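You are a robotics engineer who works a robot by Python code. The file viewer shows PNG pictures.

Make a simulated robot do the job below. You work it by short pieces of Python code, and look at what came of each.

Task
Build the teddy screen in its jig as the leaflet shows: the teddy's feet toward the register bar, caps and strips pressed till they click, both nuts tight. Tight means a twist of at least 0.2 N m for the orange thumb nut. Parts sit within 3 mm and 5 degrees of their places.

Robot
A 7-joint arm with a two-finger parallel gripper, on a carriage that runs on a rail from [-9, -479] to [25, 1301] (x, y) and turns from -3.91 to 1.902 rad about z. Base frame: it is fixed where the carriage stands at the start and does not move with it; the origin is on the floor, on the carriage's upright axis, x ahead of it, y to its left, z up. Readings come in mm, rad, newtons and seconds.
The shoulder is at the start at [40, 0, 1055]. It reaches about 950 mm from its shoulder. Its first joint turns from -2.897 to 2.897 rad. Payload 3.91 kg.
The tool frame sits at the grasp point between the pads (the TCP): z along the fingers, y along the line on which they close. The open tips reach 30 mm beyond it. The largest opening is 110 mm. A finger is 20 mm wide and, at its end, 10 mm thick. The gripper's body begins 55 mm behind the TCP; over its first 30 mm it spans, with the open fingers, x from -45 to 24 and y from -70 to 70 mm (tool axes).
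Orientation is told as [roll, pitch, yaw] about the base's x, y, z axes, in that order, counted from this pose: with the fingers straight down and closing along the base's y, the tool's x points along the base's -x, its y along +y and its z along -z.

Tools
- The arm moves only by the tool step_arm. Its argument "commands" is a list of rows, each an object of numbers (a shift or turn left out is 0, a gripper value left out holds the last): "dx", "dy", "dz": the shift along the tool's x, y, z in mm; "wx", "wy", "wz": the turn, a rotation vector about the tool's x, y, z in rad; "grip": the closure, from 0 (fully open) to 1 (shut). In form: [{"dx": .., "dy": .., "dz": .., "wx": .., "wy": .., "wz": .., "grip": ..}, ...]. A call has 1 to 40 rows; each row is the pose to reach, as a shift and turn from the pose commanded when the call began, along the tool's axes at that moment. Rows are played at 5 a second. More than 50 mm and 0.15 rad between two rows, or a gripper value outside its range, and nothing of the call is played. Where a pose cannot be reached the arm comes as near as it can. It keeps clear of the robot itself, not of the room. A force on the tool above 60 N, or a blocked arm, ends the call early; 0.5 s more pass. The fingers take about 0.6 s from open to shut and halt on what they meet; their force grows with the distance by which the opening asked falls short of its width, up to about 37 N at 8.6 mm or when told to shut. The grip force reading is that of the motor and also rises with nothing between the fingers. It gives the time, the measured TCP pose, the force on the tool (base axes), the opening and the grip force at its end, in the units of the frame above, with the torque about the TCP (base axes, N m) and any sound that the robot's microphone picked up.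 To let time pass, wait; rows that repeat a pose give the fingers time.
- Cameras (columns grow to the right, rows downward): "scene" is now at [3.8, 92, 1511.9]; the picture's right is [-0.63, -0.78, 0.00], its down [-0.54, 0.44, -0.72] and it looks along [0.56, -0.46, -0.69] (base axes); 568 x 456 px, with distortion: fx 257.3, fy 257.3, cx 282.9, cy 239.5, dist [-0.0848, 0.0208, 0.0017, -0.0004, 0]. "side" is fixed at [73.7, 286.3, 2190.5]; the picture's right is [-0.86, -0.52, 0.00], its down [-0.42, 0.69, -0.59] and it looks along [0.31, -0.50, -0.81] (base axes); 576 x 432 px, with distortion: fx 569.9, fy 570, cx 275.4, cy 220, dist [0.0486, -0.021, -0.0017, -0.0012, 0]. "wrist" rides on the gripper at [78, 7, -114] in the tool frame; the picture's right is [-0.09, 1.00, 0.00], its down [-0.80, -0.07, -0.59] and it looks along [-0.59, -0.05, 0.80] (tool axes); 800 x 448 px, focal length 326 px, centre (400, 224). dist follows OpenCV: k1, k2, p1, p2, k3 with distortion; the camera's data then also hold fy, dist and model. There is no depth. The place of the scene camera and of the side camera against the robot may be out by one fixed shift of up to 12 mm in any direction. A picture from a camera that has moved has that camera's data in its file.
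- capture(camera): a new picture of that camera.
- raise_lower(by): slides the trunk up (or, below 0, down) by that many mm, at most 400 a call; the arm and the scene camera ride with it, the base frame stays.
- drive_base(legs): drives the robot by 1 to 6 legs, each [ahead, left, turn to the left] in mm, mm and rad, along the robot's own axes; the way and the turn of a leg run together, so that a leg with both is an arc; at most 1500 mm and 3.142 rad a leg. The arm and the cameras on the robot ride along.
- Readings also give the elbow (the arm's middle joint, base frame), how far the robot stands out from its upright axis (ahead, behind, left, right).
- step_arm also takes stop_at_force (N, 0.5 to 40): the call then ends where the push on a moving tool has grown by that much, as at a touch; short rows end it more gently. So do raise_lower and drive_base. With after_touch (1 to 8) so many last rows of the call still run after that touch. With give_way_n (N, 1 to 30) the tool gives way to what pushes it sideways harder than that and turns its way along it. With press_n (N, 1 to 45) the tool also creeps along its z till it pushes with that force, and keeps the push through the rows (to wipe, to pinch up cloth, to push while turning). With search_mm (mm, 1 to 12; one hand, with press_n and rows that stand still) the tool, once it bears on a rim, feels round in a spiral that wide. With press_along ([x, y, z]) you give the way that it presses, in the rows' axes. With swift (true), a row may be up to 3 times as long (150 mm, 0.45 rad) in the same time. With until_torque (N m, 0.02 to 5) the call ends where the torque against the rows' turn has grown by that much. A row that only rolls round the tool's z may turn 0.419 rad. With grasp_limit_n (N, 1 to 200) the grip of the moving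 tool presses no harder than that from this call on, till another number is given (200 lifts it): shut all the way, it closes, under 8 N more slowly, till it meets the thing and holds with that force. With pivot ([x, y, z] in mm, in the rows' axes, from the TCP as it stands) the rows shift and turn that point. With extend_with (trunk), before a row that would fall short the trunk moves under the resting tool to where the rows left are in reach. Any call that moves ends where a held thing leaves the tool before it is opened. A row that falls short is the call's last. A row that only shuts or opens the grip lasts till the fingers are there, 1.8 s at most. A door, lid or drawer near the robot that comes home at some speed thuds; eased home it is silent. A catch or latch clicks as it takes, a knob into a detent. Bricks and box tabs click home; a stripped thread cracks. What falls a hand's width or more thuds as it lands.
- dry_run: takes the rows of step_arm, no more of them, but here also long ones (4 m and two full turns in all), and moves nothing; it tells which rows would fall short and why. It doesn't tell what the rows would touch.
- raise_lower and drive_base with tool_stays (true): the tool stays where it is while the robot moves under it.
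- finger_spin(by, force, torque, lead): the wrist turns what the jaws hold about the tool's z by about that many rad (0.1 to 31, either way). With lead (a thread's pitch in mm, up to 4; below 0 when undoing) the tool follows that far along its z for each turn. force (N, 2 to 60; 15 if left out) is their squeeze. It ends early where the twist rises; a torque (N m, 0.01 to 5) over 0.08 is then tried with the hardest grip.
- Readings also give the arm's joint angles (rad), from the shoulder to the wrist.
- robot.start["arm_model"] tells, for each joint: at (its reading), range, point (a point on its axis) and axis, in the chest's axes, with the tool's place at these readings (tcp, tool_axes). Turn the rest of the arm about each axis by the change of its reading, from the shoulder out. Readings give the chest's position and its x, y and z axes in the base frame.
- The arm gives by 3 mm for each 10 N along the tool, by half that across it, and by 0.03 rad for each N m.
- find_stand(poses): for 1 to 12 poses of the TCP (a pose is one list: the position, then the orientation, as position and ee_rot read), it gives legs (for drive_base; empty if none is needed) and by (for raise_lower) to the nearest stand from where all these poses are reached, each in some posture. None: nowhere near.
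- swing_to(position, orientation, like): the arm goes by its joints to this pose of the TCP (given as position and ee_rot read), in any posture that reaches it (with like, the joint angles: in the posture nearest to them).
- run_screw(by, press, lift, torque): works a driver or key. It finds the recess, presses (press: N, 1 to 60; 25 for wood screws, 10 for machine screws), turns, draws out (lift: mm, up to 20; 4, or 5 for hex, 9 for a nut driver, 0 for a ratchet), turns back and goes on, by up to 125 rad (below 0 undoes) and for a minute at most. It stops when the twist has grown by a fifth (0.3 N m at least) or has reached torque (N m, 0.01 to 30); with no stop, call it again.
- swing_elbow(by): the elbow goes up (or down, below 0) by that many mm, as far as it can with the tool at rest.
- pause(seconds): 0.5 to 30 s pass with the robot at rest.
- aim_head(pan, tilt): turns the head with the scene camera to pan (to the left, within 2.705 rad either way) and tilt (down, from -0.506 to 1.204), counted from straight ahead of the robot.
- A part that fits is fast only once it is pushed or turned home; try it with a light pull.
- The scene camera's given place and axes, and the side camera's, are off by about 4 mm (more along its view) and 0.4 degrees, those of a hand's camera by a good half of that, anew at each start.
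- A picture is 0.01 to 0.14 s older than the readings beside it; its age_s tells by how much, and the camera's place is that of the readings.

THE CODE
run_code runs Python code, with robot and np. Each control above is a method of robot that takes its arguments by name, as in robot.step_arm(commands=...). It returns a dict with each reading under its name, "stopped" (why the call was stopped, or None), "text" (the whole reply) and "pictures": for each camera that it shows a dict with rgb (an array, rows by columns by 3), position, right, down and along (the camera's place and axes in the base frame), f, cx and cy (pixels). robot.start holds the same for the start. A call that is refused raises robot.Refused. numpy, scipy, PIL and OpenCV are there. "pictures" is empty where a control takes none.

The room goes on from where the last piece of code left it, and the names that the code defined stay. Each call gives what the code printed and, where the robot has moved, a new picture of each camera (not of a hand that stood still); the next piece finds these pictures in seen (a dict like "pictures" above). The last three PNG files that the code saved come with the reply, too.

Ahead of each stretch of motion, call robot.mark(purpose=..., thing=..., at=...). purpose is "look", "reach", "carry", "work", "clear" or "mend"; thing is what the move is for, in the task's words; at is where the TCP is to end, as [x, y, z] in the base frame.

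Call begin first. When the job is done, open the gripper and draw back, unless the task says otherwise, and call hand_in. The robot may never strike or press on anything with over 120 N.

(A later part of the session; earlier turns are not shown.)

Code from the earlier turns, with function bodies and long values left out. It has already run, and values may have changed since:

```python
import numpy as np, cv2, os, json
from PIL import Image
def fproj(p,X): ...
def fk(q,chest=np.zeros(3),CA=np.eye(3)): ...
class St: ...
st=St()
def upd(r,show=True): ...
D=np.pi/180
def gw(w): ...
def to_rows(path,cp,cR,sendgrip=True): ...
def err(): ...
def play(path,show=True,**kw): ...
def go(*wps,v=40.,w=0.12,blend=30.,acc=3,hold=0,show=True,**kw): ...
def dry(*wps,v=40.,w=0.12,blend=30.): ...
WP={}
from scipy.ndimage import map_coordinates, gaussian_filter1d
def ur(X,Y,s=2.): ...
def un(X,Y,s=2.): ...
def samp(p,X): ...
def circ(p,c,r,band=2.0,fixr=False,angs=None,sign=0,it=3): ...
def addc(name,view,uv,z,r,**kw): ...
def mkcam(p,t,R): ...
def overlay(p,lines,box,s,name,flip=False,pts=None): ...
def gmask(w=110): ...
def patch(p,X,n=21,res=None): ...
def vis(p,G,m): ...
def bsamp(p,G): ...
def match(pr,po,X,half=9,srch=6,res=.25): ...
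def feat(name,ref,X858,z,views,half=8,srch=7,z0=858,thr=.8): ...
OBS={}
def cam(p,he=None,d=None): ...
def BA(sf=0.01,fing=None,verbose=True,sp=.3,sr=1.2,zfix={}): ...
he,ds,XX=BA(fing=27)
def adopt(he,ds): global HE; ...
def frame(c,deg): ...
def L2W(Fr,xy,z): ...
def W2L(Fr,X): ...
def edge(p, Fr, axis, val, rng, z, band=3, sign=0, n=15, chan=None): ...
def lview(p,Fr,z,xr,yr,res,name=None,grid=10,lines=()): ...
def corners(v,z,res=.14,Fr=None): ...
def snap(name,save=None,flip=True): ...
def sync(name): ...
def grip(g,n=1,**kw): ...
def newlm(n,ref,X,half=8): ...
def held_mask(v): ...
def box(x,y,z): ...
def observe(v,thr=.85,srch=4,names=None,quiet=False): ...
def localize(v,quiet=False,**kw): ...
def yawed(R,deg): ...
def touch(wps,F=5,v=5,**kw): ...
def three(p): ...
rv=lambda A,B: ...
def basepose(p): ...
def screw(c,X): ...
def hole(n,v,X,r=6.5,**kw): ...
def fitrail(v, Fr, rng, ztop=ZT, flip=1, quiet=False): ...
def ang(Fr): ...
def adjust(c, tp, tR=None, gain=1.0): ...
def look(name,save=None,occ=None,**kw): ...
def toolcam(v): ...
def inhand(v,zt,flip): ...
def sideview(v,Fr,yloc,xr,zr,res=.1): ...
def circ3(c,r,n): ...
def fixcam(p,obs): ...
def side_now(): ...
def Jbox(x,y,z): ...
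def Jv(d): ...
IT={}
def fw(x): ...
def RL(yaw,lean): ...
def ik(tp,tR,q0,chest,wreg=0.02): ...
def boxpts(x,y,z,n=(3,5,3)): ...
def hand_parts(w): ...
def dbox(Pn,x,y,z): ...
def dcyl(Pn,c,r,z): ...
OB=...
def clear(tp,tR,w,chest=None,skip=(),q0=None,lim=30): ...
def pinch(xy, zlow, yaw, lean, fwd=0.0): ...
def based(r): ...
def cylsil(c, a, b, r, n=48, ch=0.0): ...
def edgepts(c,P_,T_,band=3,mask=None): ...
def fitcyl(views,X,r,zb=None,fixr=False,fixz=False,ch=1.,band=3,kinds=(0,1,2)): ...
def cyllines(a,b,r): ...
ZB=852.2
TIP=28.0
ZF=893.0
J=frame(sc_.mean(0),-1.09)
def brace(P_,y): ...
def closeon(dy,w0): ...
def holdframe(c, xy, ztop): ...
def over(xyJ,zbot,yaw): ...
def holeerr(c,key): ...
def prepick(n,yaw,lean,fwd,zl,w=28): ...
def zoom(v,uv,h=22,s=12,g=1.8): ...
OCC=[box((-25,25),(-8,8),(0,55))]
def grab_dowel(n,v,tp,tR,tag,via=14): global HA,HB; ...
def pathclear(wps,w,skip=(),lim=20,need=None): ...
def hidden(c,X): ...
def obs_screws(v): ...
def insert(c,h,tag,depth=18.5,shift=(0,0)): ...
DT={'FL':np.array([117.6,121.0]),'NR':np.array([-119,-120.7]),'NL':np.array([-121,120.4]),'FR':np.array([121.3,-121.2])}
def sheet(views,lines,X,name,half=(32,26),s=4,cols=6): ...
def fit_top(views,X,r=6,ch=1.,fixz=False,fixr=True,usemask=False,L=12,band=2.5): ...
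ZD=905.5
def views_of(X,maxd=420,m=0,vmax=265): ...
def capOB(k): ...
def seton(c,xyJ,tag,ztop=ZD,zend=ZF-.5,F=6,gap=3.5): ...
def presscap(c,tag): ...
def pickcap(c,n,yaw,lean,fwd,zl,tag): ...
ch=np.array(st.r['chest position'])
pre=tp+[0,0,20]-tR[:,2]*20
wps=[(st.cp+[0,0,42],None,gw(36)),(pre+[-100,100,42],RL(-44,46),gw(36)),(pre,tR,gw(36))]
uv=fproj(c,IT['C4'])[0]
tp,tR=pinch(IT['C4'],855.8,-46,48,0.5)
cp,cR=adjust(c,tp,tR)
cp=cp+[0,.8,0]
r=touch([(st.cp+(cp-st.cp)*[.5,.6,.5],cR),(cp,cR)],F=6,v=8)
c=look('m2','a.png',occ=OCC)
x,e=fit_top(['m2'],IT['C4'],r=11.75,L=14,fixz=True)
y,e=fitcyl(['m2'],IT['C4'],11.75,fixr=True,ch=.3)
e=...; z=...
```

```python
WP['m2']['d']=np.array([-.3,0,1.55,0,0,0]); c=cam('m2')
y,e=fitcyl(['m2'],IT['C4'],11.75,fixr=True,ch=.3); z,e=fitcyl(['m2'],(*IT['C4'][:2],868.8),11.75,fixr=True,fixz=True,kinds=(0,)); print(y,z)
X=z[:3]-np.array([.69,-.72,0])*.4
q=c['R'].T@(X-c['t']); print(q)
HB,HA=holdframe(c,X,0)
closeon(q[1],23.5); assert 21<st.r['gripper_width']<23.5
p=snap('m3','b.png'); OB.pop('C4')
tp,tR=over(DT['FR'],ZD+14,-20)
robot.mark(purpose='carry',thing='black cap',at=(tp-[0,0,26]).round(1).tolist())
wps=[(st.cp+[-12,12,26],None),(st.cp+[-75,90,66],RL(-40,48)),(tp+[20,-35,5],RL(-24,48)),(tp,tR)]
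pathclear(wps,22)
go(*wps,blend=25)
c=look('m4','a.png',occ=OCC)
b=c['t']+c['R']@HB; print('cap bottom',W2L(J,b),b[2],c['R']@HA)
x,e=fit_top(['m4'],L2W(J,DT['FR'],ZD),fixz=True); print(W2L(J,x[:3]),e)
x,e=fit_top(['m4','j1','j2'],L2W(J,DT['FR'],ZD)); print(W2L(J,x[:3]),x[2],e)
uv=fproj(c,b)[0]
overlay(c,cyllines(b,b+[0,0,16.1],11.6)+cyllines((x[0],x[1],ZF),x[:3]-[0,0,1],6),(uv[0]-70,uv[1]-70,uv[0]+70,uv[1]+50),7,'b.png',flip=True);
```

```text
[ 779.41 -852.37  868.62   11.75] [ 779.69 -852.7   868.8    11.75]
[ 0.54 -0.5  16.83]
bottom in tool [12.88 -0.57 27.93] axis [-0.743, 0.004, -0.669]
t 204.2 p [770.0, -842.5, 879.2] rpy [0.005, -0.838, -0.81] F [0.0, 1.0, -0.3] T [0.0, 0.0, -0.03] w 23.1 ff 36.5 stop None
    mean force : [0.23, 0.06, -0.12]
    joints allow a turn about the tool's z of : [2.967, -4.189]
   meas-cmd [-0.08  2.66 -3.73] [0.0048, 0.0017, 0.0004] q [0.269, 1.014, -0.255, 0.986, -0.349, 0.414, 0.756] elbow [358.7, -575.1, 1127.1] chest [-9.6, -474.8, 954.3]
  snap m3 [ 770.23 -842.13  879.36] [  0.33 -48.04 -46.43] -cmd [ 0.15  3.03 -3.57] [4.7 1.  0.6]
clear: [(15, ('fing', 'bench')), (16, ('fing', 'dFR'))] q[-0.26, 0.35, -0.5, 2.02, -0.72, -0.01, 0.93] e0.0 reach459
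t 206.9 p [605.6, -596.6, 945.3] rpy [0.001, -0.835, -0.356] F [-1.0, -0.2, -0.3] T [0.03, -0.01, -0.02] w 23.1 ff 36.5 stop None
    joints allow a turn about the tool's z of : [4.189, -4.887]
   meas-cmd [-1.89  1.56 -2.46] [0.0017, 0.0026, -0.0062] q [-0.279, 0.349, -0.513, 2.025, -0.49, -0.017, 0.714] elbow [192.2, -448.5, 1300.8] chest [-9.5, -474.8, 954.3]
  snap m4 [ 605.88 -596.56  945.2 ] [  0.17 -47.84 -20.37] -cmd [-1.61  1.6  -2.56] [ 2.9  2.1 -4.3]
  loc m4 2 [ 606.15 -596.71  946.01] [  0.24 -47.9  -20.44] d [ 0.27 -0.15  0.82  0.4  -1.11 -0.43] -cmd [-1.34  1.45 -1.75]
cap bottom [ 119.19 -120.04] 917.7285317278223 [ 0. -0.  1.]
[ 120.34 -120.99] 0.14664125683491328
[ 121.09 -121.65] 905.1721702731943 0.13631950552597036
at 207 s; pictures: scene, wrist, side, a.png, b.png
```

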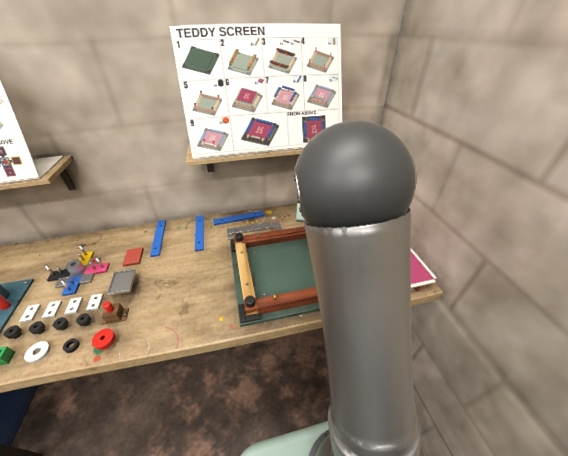

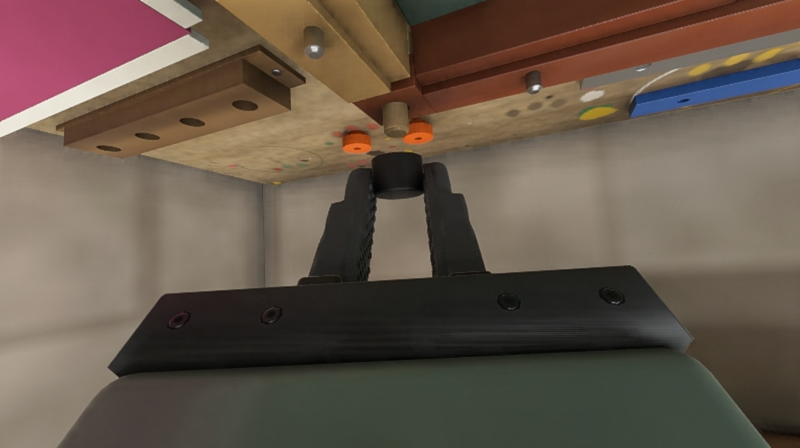

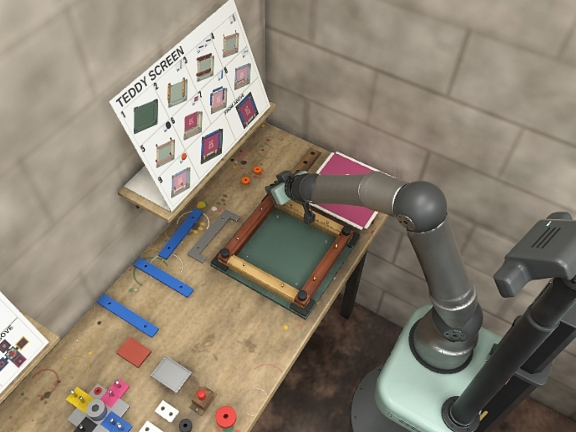

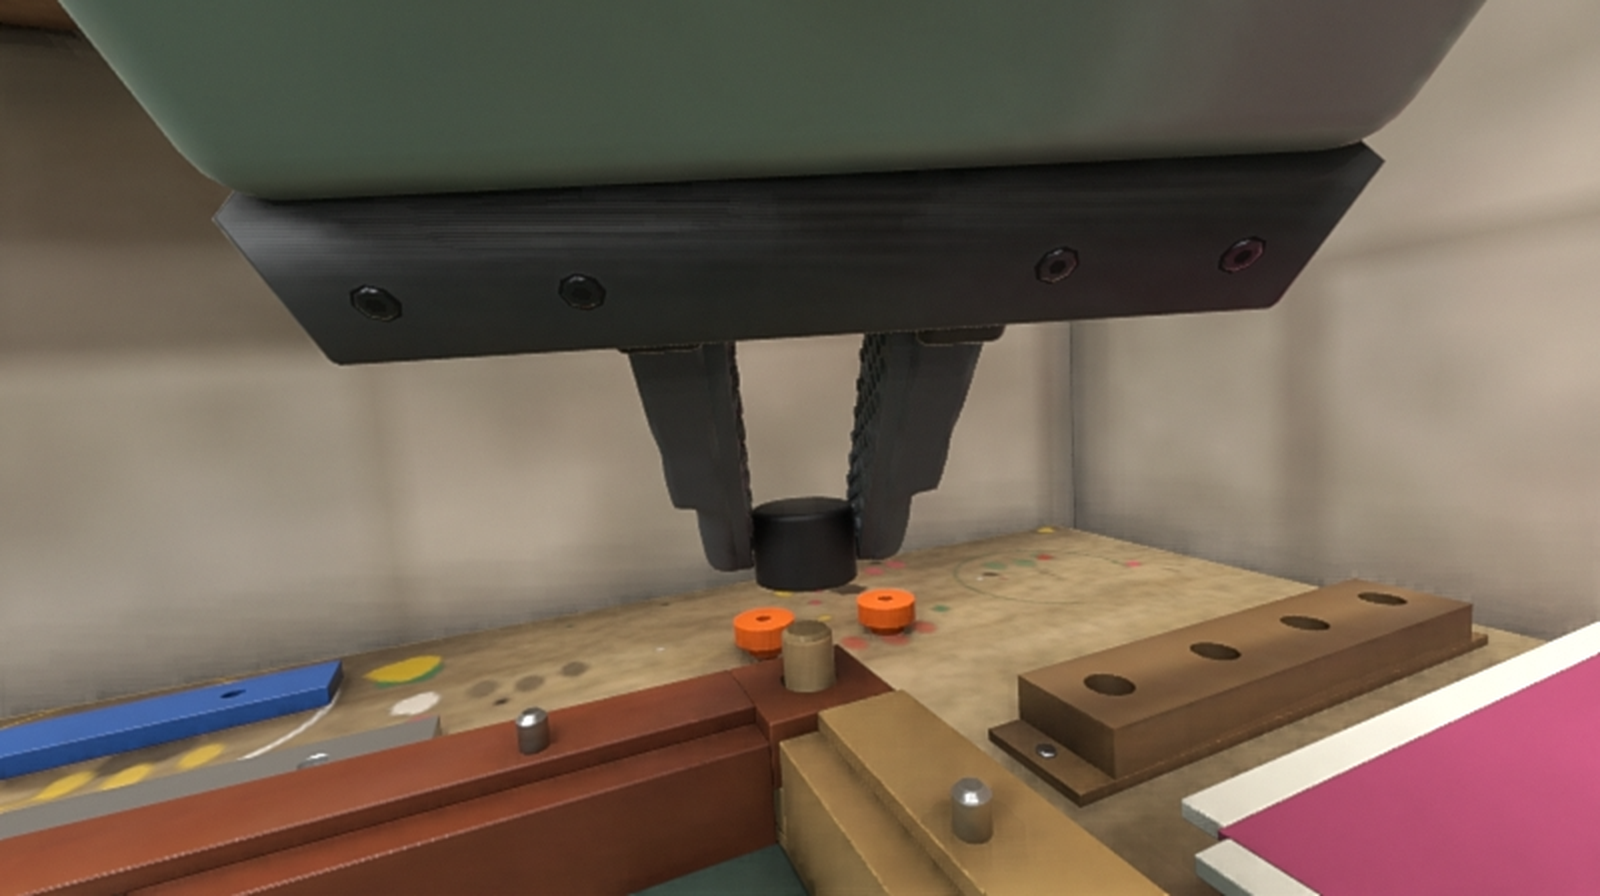

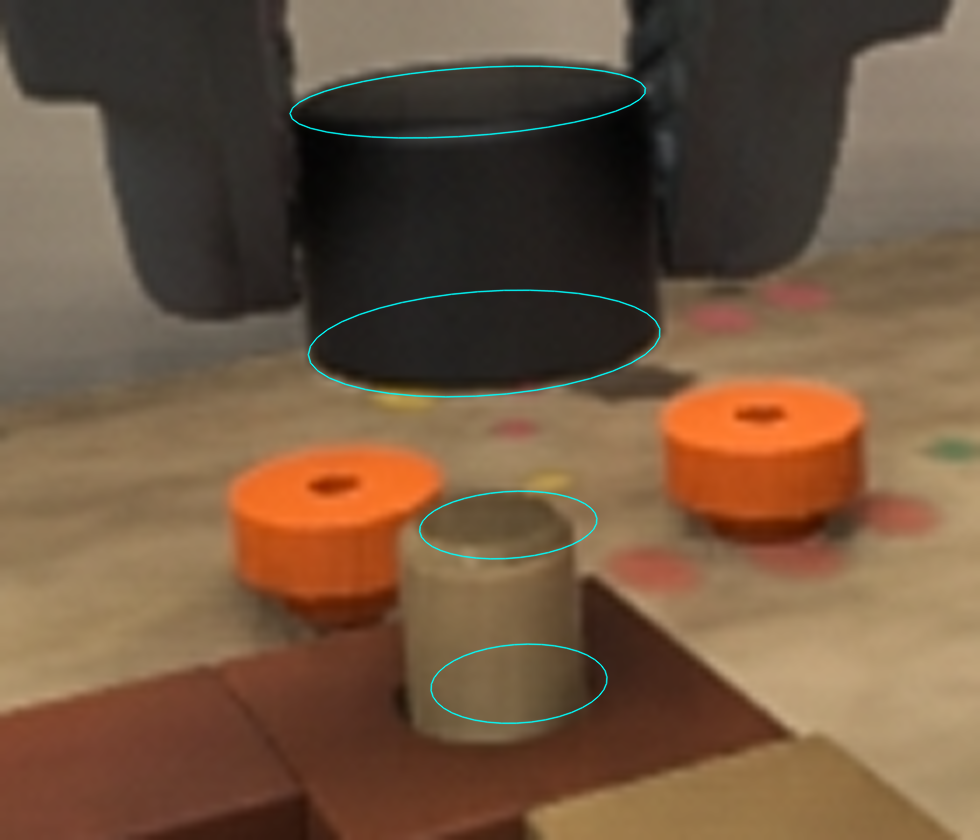

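```python
for n in ['N1','N2']:
    x,e=fit_top(['i1','i2','k1','k2a'],(*IT[n][:2],868),r=14,L=9,ch=.3,fixr=False); print(n,x,e)
    IT[n+'x']=x
    y,e=fit_top(['m4'],x[:3],r=x[3],L=9,ch=.3,fixz=True); print('   m4',y-x,e)
for nm,xy in [('back',(120,-60)),('right',(60,-120))]:
    for vs in (['j1'],['j2'],['m4']):
        if nm=='right' and vs[0]!='m4': continue
        x,e=fit_top(vs,L2W(J,xy,901),r=3,L=7,fixz=True,band=5); print(nm,vs,W2L(J,x[:3]),e)
x,e=fit_top(['m4'],L2W(J,(119.5,-119.8),ZD),fixz=True,band=3); print('dowel',W2L(J,x[:3]),e)
x2,e=fit_top(['m4'],L2W(J,(119.5,-119.8),ZD),band=3); print('dowel',W2L(J,x2[:3]),x2[2],e)
L=cyllines((x[0],x[1],ZF),x[:3]-[0,0,1],6)
for n in ['N1','N2']: L+=cyllines(IT[n+'x'][:3],IT[n+'x'][:3]-[0,0,10],IT[n+'x'][3])
overlay(c,L,(uv[0]-70,uv[1]-70,uv[0]+70,uv[1]+20),8,'b.png',flip=True);
print([ (n,np.round(fproj(c,XX[n])[0]-OBS[n]['m4'],2)) for n in OBS if 'm4' in OBS[n]])
```

```text
N1 [ 734.06 -629.37  867.46   12.75] 0.15764239456078333
   m4 [-4.77  0.91 -0.   -0.  ] 0.1345570155412274
N2 [ 727.26 -683.76  868.76   12.71] 0.12412579176933958
   m4 [-7.12  3.16 -0.   -0.  ] 0.40006095553939824
back ['j1'] [120.19 -59.83] 0.24222970060471705
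back ['j2'] [120.28 -59.29] 0.17345647261477318
back ['m4'] [117.01 -59.5 ] 0.2706314189834913
right ['m4'] [  59.48 -120.07] 0.12490065288155439
dowel [ 120.56 -119.75] 0.20278768231091973
dowel [ 121.87 -120.27] 904.9717423431974 0.1912813402440551
[('yel', array([-0.01,  0.07])), ('wht', array([0.02, 0.26]))]
at 207 s; pictures: b.png
```

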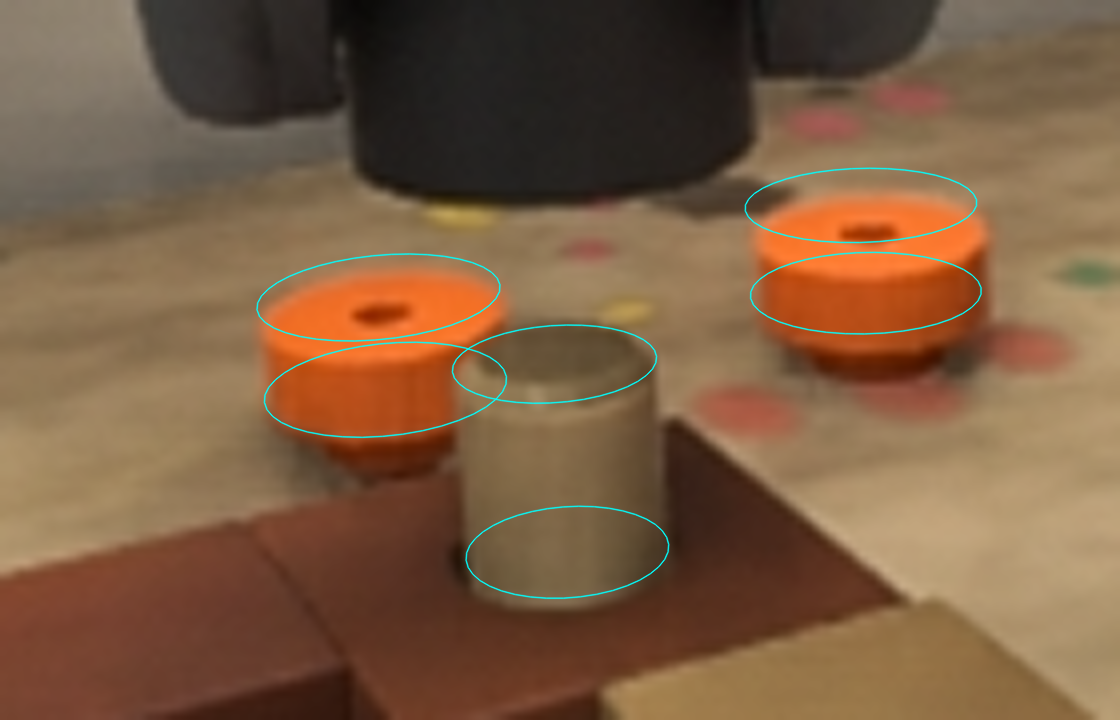

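```python
DT['FR']=np.array([120.3,-119.7])
HB=HB+HA*.4
r,c,b=seton(c,DT['FR'],'m5')
if b[2]<897.5 and b[2]>893.5: r,c,b=presscap(c,'m6')
```

```text
snap m5a [ 609.33 -596.45  936.91] [  0.08 -47.86 -20.31] -cmd [ 0.72  1.4  -1.73] [ 1.7  2.2 -4.5]
  loc m5a 4 [ 609.92 -596.4   937.64] [  0.09 -47.93 -20.29] d [ 0.59  0.05  0.73 -0.23 -1.17  0.56] -cmd [ 1.31  1.44 -1.  ]
hover [ 122.95 -119.7 ] 909.7579280585841 aim [ 120.3 -119.7]
t 209.0 p [608.0, -596.3, 933.7] rpy [0.001, -0.836, -0.351] F [0.0, -0.8, 2.3] T [-0.01, 0.0, 0.01] w 23.1 ff 36.5 stop stopped in row 4: the force on the tool changed by as much as was asked; the commanded pose now lies on the row's line, as far along as the tool got
    joints allow a turn about the tool's z of : [4.189, -5.585]
    stopped in row 4 : the force on the tool changed by as much as was asked; the commanded pose now lies on the row's line, as far along as the tool got
  snap m5b [ 607.23 -596.13  933.2 ] [  0.1  -47.88 -20.22] -cmd [-0.77  0.17 -0.5 ] [ 1.9  1.8 -2.5]
  loc m5b 2 [ 607.53 -596.8   933.91] [  0.14 -47.93 -20.31] d [ 0.3  -0.68  0.71  0.1  -1.   -1.12] -cmd [-0.47 -0.5   0.21]
bottom [ 120.58 -120.13] 906.0300188819051
at 209 s; pictures: scene, wrist, side, a.png
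```

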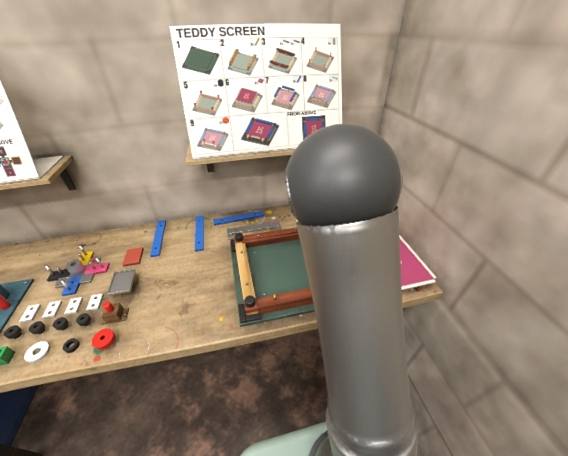

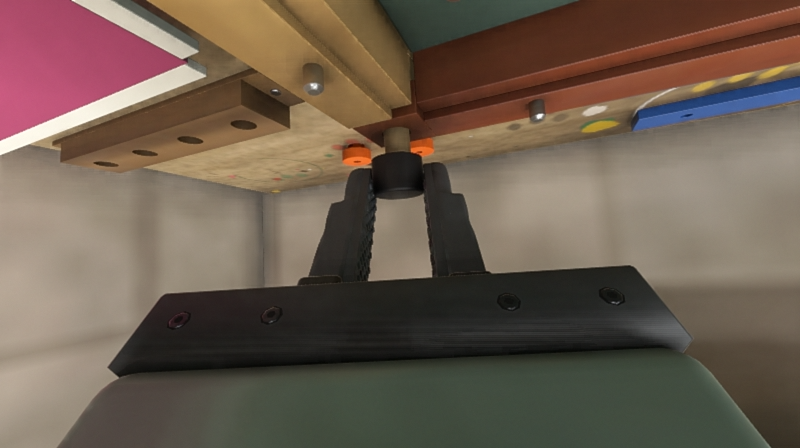

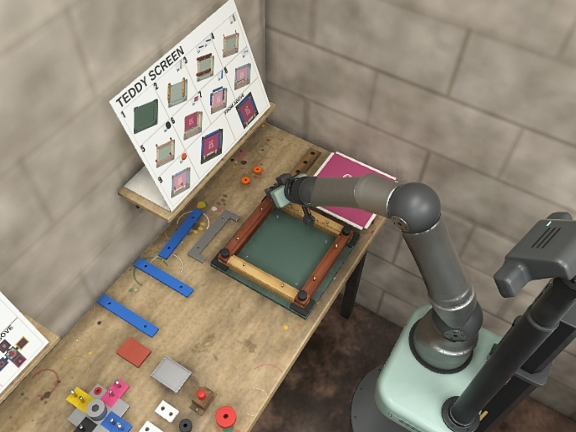

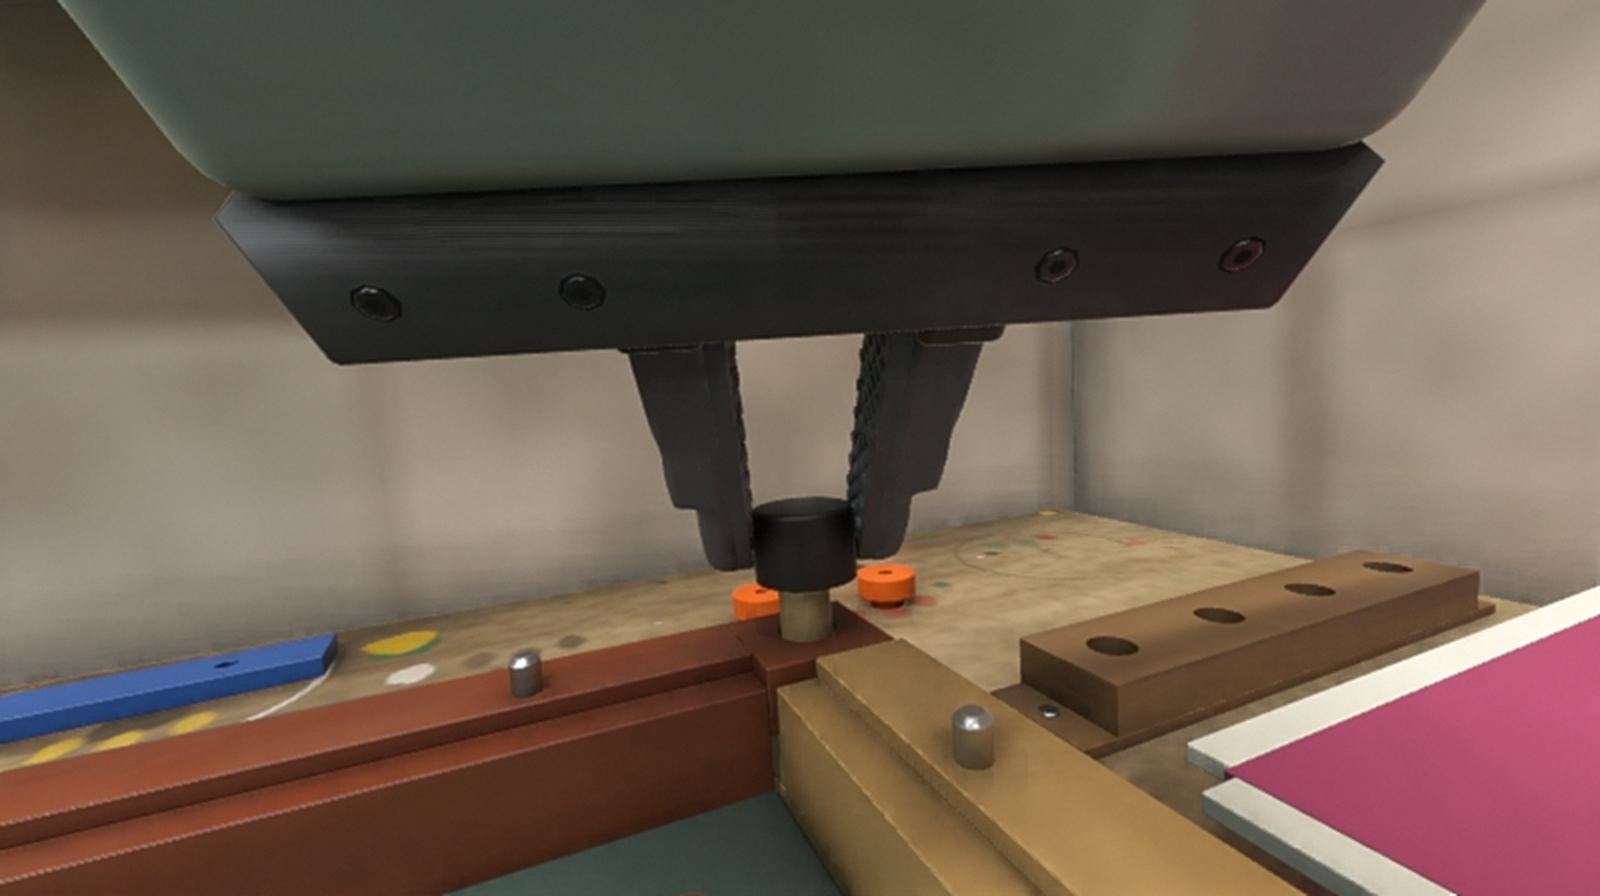

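```python
ims=[]
for v in ['m3','m4','m5a','m5b']:
    im=WP[v]['rgb'][115:210,355:445][::-1,::-1]; im=np.clip((im/255.)**.6*255,0,255).astype(np.uint8)
    ims.append(cv2.resize(im,None,fx=4.4,fy=4.4,interpolation=cv2.INTER_CUBIC))
Image.fromarray(np.hstack(ims)).save('a.png')
def vedge(v,y0,y1,x0=392,x1=404):
    g=WP[v]['rgb'][y0:y1,x0:x1].astype(float).mean((1,2)); d=np.abs(np.gradient(gaussian_filter1d(np.interp(np.arange(0,len(g)-1,.1),np.arange(len(g)),g),5))); return round(y0+d.argmax()*.1,1)
for v in ['m3','m4','m5a','m5b']: print(v,'bottom edge',vedge(v,147,158),'top far',vedge(v,194,204),'top near',vedge(v,184,192))
for v in ['m4','m5a','m5b']:
    x,e=fit_top([v],L2W(J,DT['FR'],ZD),fixz=True,band=3); cc=cam(v)
    y,e2=fitcyl([v],L2W(J,DT['FR'],900),6,zb=ZF,fixr=True,fixz=True,kinds=(0,))
    print(v,W2L(J,x[:3]),W2L(J,y[:3]))
```

```text
m3 bottom edge 151.5 top far 198.4 top near 190.3
m4 bottom edge 151.5 top far 198.6 top near 187.3
m5a bottom edge 150.6 top far 198.6 top near 187.3
m5b bottom edge 151.3 top far 198.6 top near 187.3
m4 [ 120.56 -119.75] [ 120.43 -119.66]
m5a [ 119.88 -119.02] [ 120.3 -119.7]
m5b [ 120.49 -119.35] [ 120.3 -119.7]
at 209 s; pictures: a.png
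```

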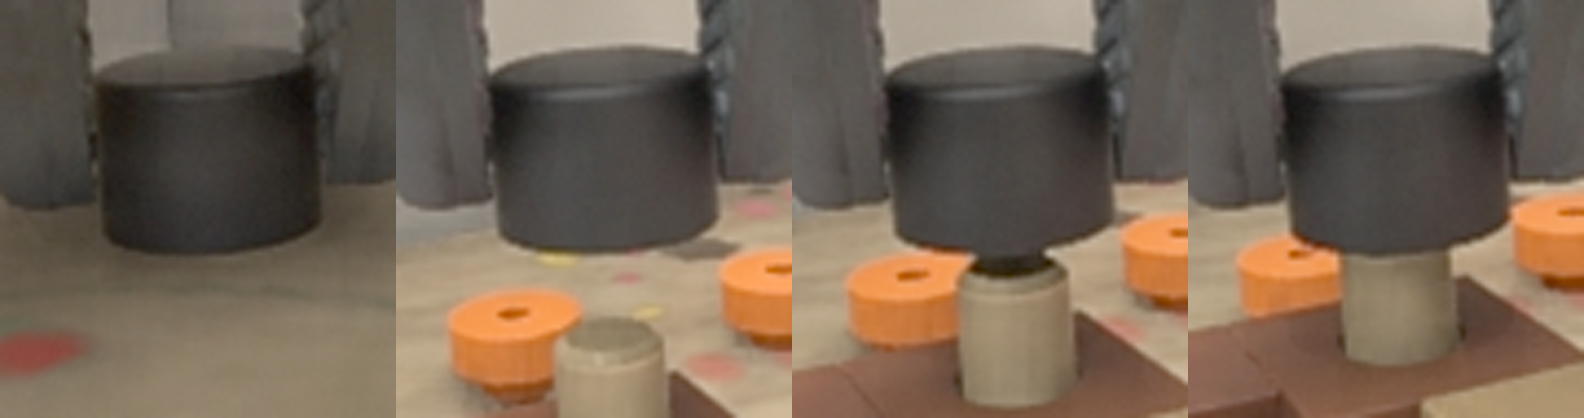

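```python
fw_=np.array([np.cos(-20.3*D),np.sin(-20.3*D),0])
HB=HB-HA*.4+c['R'].T@fw_*1.8
d=-fw_*1.8+Jv((0,.5,0))
r=touch([(st.cp+d*.5+[0,0,.6],None),(st.cp+d,None),(st.cp+d+[0,0,-13],None)],F=6,v=2.5)
c=look('m6','a.png',occ=OCC); b=c['t']+c['R']@HB; print('bottom',W2L(J,b),b[2])
if b[2]<897.5 and b[2]>893.5: r,c,b=presscap(c,'m7')
```

```text
t 210.4 p [606.2, -596.1, 932.8] rpy [0.005, -0.844, -0.355] F [0.2, -0.6, 1.0] T [0.04, 0.01, -0.02] w 23.1 ff 36.4 stop stopped in row 4: the force on the tool changed by as much as was asked; the commanded pose now lies on the row's line, as far along as the tool got
    joints allow a turn about the tool's z of : [4.189, -5.585]
    stopped in row 4 : the force on the tool changed by as much as was asked; the commanded pose now lies on the row's line, as far along as the tool got
  snap m6 [ 606.09 -595.71  932.59] [  0.32 -48.3  -20.4 ] -cmd [-0.11  0.39 -0.21] [ 1.8 -5.9 -2.9]
  loc m6 0 [ 606.09 -595.71  932.59] [  0.32 -48.3  -20.4 ] d None -cmd [-0.11  0.39 -0.21]
bottom [ 121.01 -119.65] 904.402703770143
at 210 s; pictures: scene, wrist, side, a.png
```

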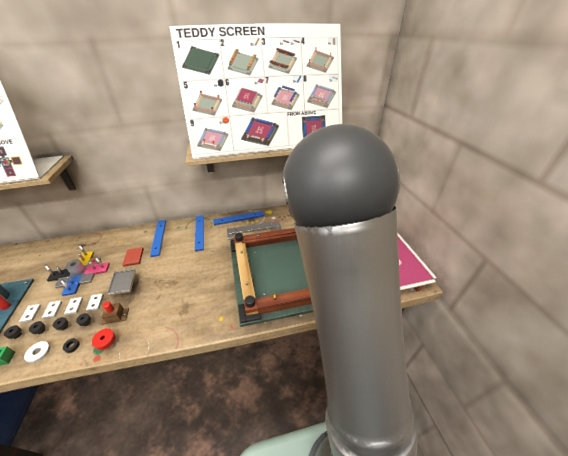

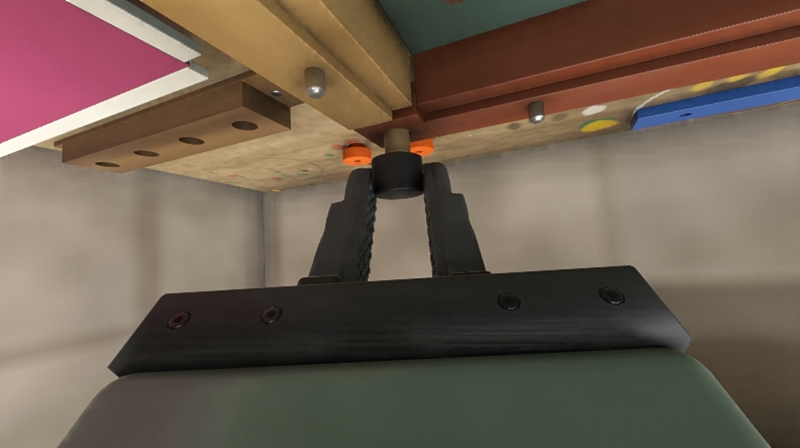

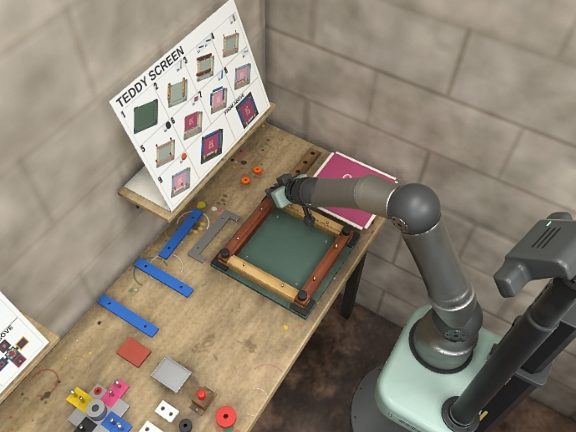

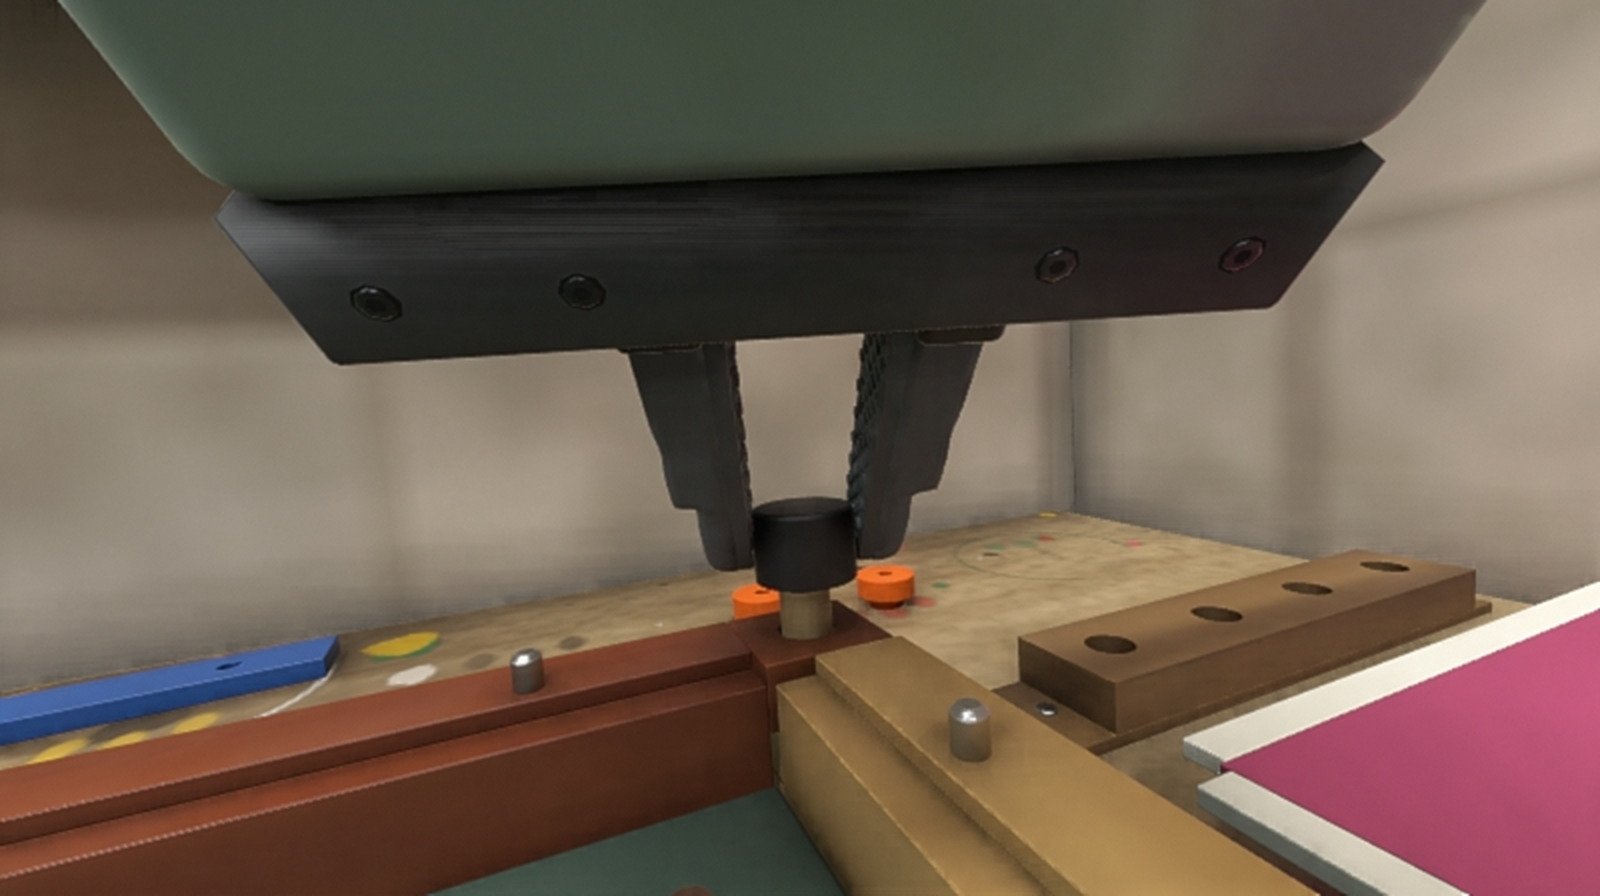

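```python
d=-fw_*1.7
r=touch([(st.cp+d*.6+[0,0,.1],None),(st.cp+d+[0,0,-.6],None),(st.cp+d+[0,0,-2.2],None),(st.cp+d+[0,0,-12],None)],F=7,v=2.5)
c=look('m7','a.png',occ=OCC); b=c['t']+c['R']@HB; print('bottom',W2L(J,b),b[2])
if b[2]<897.5 and b[2]>893.: r,c,b=presscap(c,'m8')
```

```text
t 211.7 p [603.8, -595.3, 932.7] rpy [0.007, -0.839, -0.346] F [-0.5, -0.3, 1.3] T [-0.03, -0.02, -0.02] w 23.1 ff 36.3 stop stopped in row 4: the force on the tool changed by as much as was asked; the commanded pose now lies on the row's line, as far along as the tool got
    joints allow a turn about the tool's z of : [4.189, -5.585]
    stopped in row 4 : the force on the tool changed by as much as was asked; the commanded pose now lies on the row's line, as far along as the tool got
  snap m7 [ 604.12 -595.37  932.39] [  0.42 -48.08 -19.9 ] -cmd [ 0.32 -0.07 -0.31] [ 4.2 -2.7  7.2]
  loc m7 0 [ 604.12 -595.37  932.39] [  0.42 -48.08 -19.9 ] d None -cmd [ 0.32 -0.07 -0.31]
bottom [ 118.99 -119.15] 904.1450100631021
at 212 s; pictures: scene, wrist, side, a.png
```

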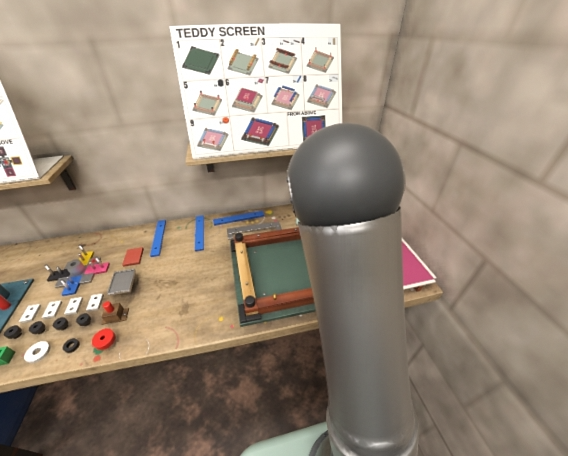

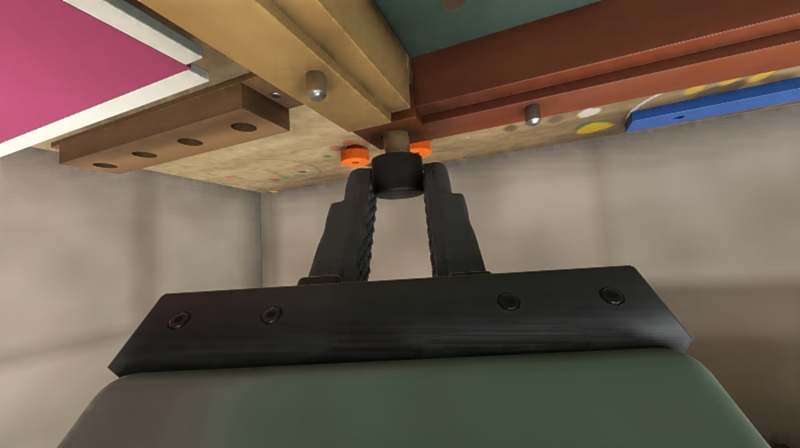

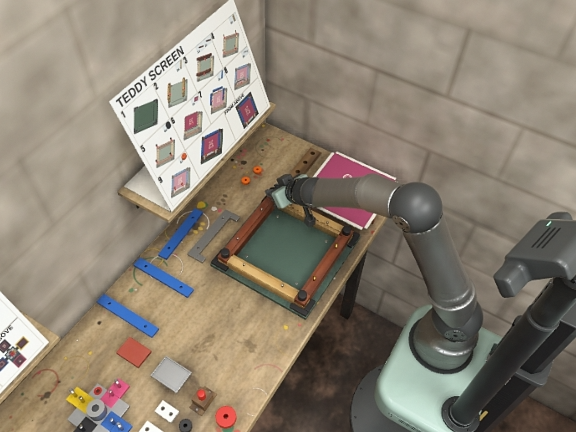

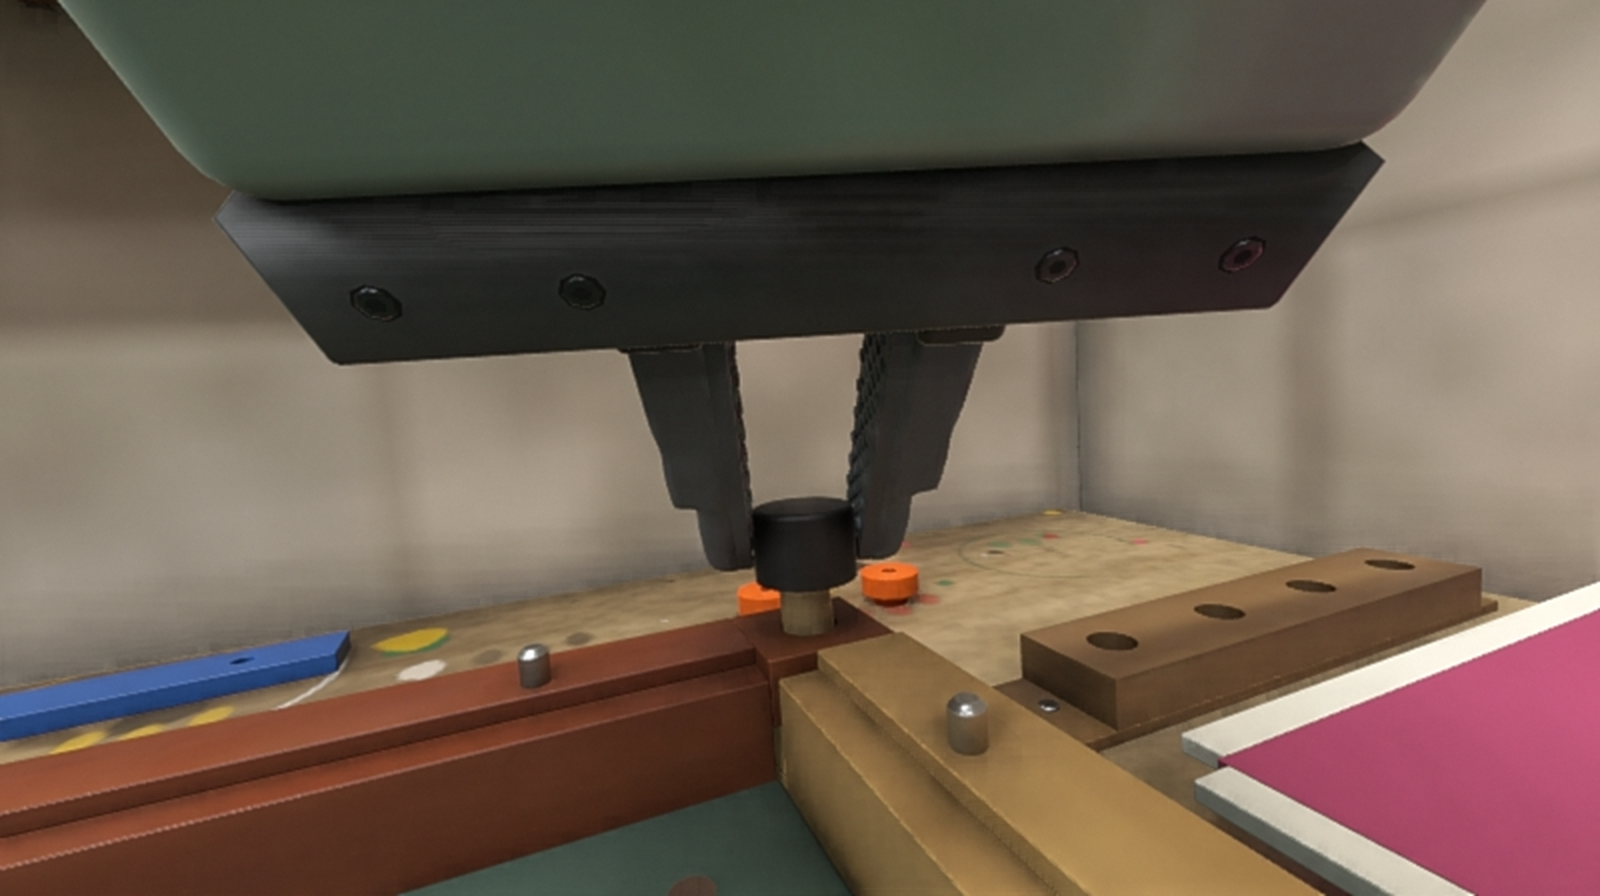

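```python
robot.mark(purpose='work',thing='black cap',at=(st.p+[1,0,-11.5]).round(1).tolist())
dn=(st.cR.T@np.array([0,0,-1.])).tolist()
r=robot.step_arm(commands=[dict(grip=1.0)]*3,press_n=20,press_along=dn,search_mm=2.5); upd(r); print(r['text'][-600:])
c=look('m8','a.png',occ=OCC); b=c['t']+c['R']@HB; print('bottom',W2L(J,b),b[2])
```

```text
t 216.8 p [603.8, -595.0, 921.8] rpy [-0.002, -0.869, -0.348] F [-0.8, 0.8, 3.0] T [0.07, 0.03, 0.01] w 23.1 ff 36.6 stop stopped in row 3: it sank and bears again, or is held from two sides; the commanded pose is now the measured one
    mean force : [0.44, -0.13, 7.96]
    joints allow a turn about the tool's z of : [5.236, -5.585]
    the tool went since the first touch : [-1.2, 0.7, -11.5]
    heard : snap
    stopped in row 3 : it sank and bears again, or is held from two sides; the commanded pose is now the measured one
396, 0.419, -0.651, 2.073, -0.41, -0.145, 0.682]
elbow: [207.2, -425.5, 1290.1]
joints allow a turn about the tool's z of: [5.236, -5.585]
the tool went since the first touch: [-1.2, 0.7, -11.5]
trunk travel left (down, up): [-400.0, 190.0]
robot x, y, heading: [-10.0, -473.0, -0.003]
stands out: [647.0, 209.0, 1989.0, 216.0]
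chest position: [-9.7, -474.7, 954.0]
chest axes: [[1.0, 0.0006, 0.0002], [-0.0006, 1.0, 0.0], [-0.0002, 0.0, 1.0]]
head pan, tilt: [-0.248, 0.721]
heard: snap
stopped in row 3: it sank and bears again, or is held from two sides; the commanded pose is now the measured one
  snap m8 [ 603.37 -594.66  921.39] [ -0.11 -49.83 -19.91] -cmd [ -0.43   0.64 -11.31] [-12.  -29.3   0.1]
  loc m8 5 [ 603.79 -595.03  922.08] [ -0.11 -49.84 -19.88] d [ 0.41 -0.37  0.69  0.04 -0.14  0.56] -cmd [ -0.01   0.27 -10.62]
bottom [ 119.37 -119.34] 894.2835973791053
at 217 s; pictures: scene, wrist, side, a.png
```

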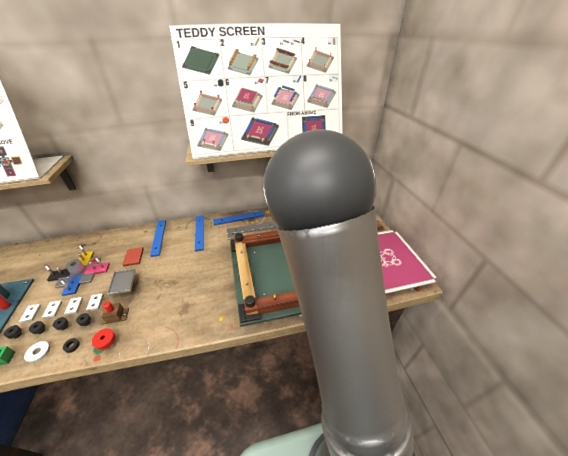

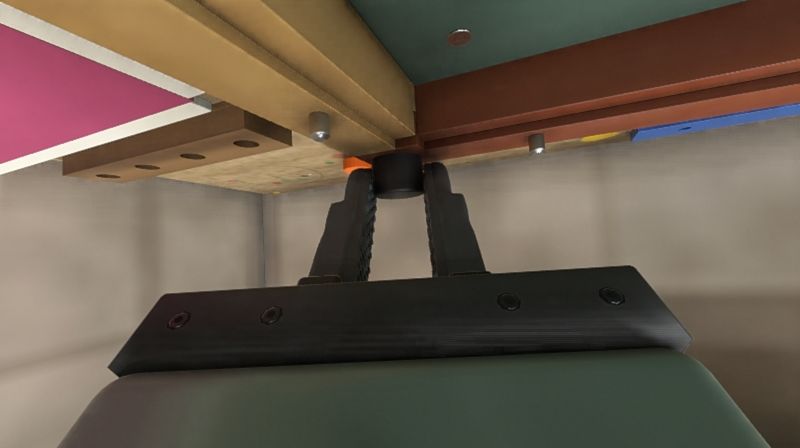

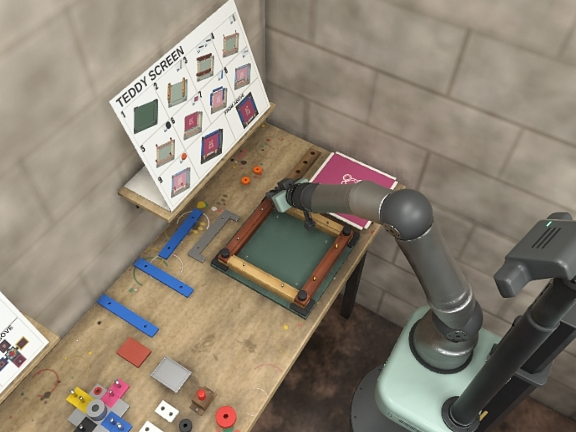

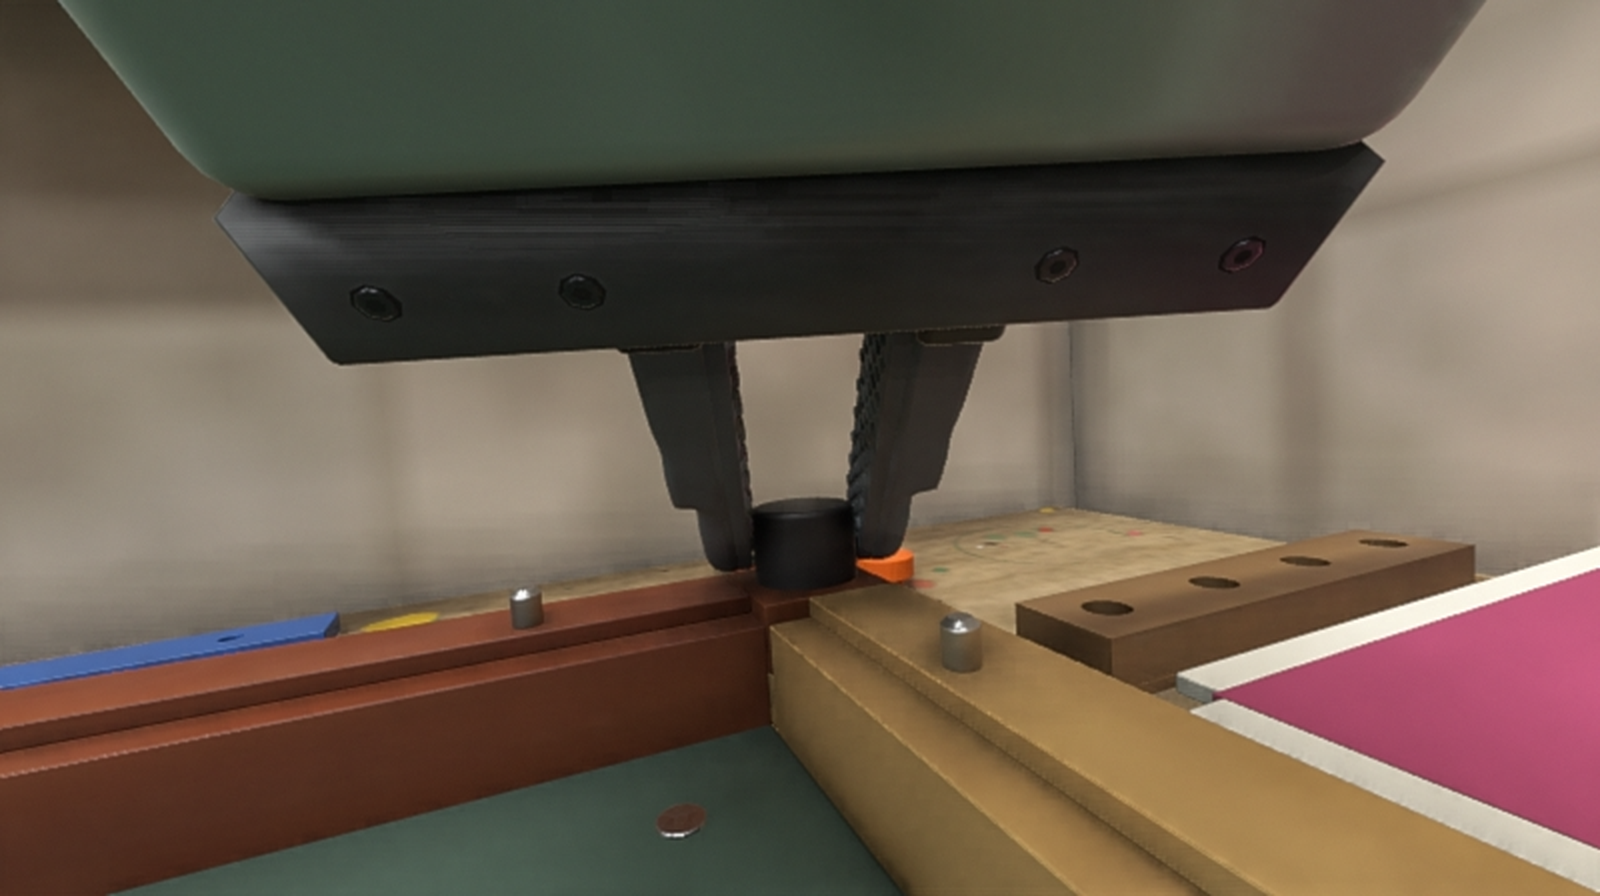

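```python
st.cp=st.p.copy(); st.cR=st.R.copy(); DT['FR']=np.array([120.,-120.]); capOB('FR')
Xm=L2W(J,(-48,-274),877.5)
print(views_of(Xm,520))
ims=[]
for v in ['k3','k4a','e1','e2']:
    ims.append(lview(cam(v),J,877.5,(-190,90),(-410,-140),.35,None,grid=20))
Image.fromarray(np.vstack([np.hstack(ims[:2]),np.hstack(ims[2:])])).save('a.png')
```

```text
[('l1', 429, -16, 55), ('a1', 502, -72, 39), ('a8', 223, -80, 42), ('a9', 219, -78, 41), ('a10', 215, -79, 40), ('a11', 211, -79, 39), ('e1', 413, -75, 49), ('e2', 267, -64, 53), ('e7', 318, -47, 28), ('e8', 313, -48, 26), ('e9', 300, -48, 22), ('e10', 301, -48, 22), ('k3', 304, -46, 31), ('k4a', 297, -47, 29), ('k4b', 292, -46, 27), ('k5', 291, -47, 26)]
at 217 s; pictures: a.png
```

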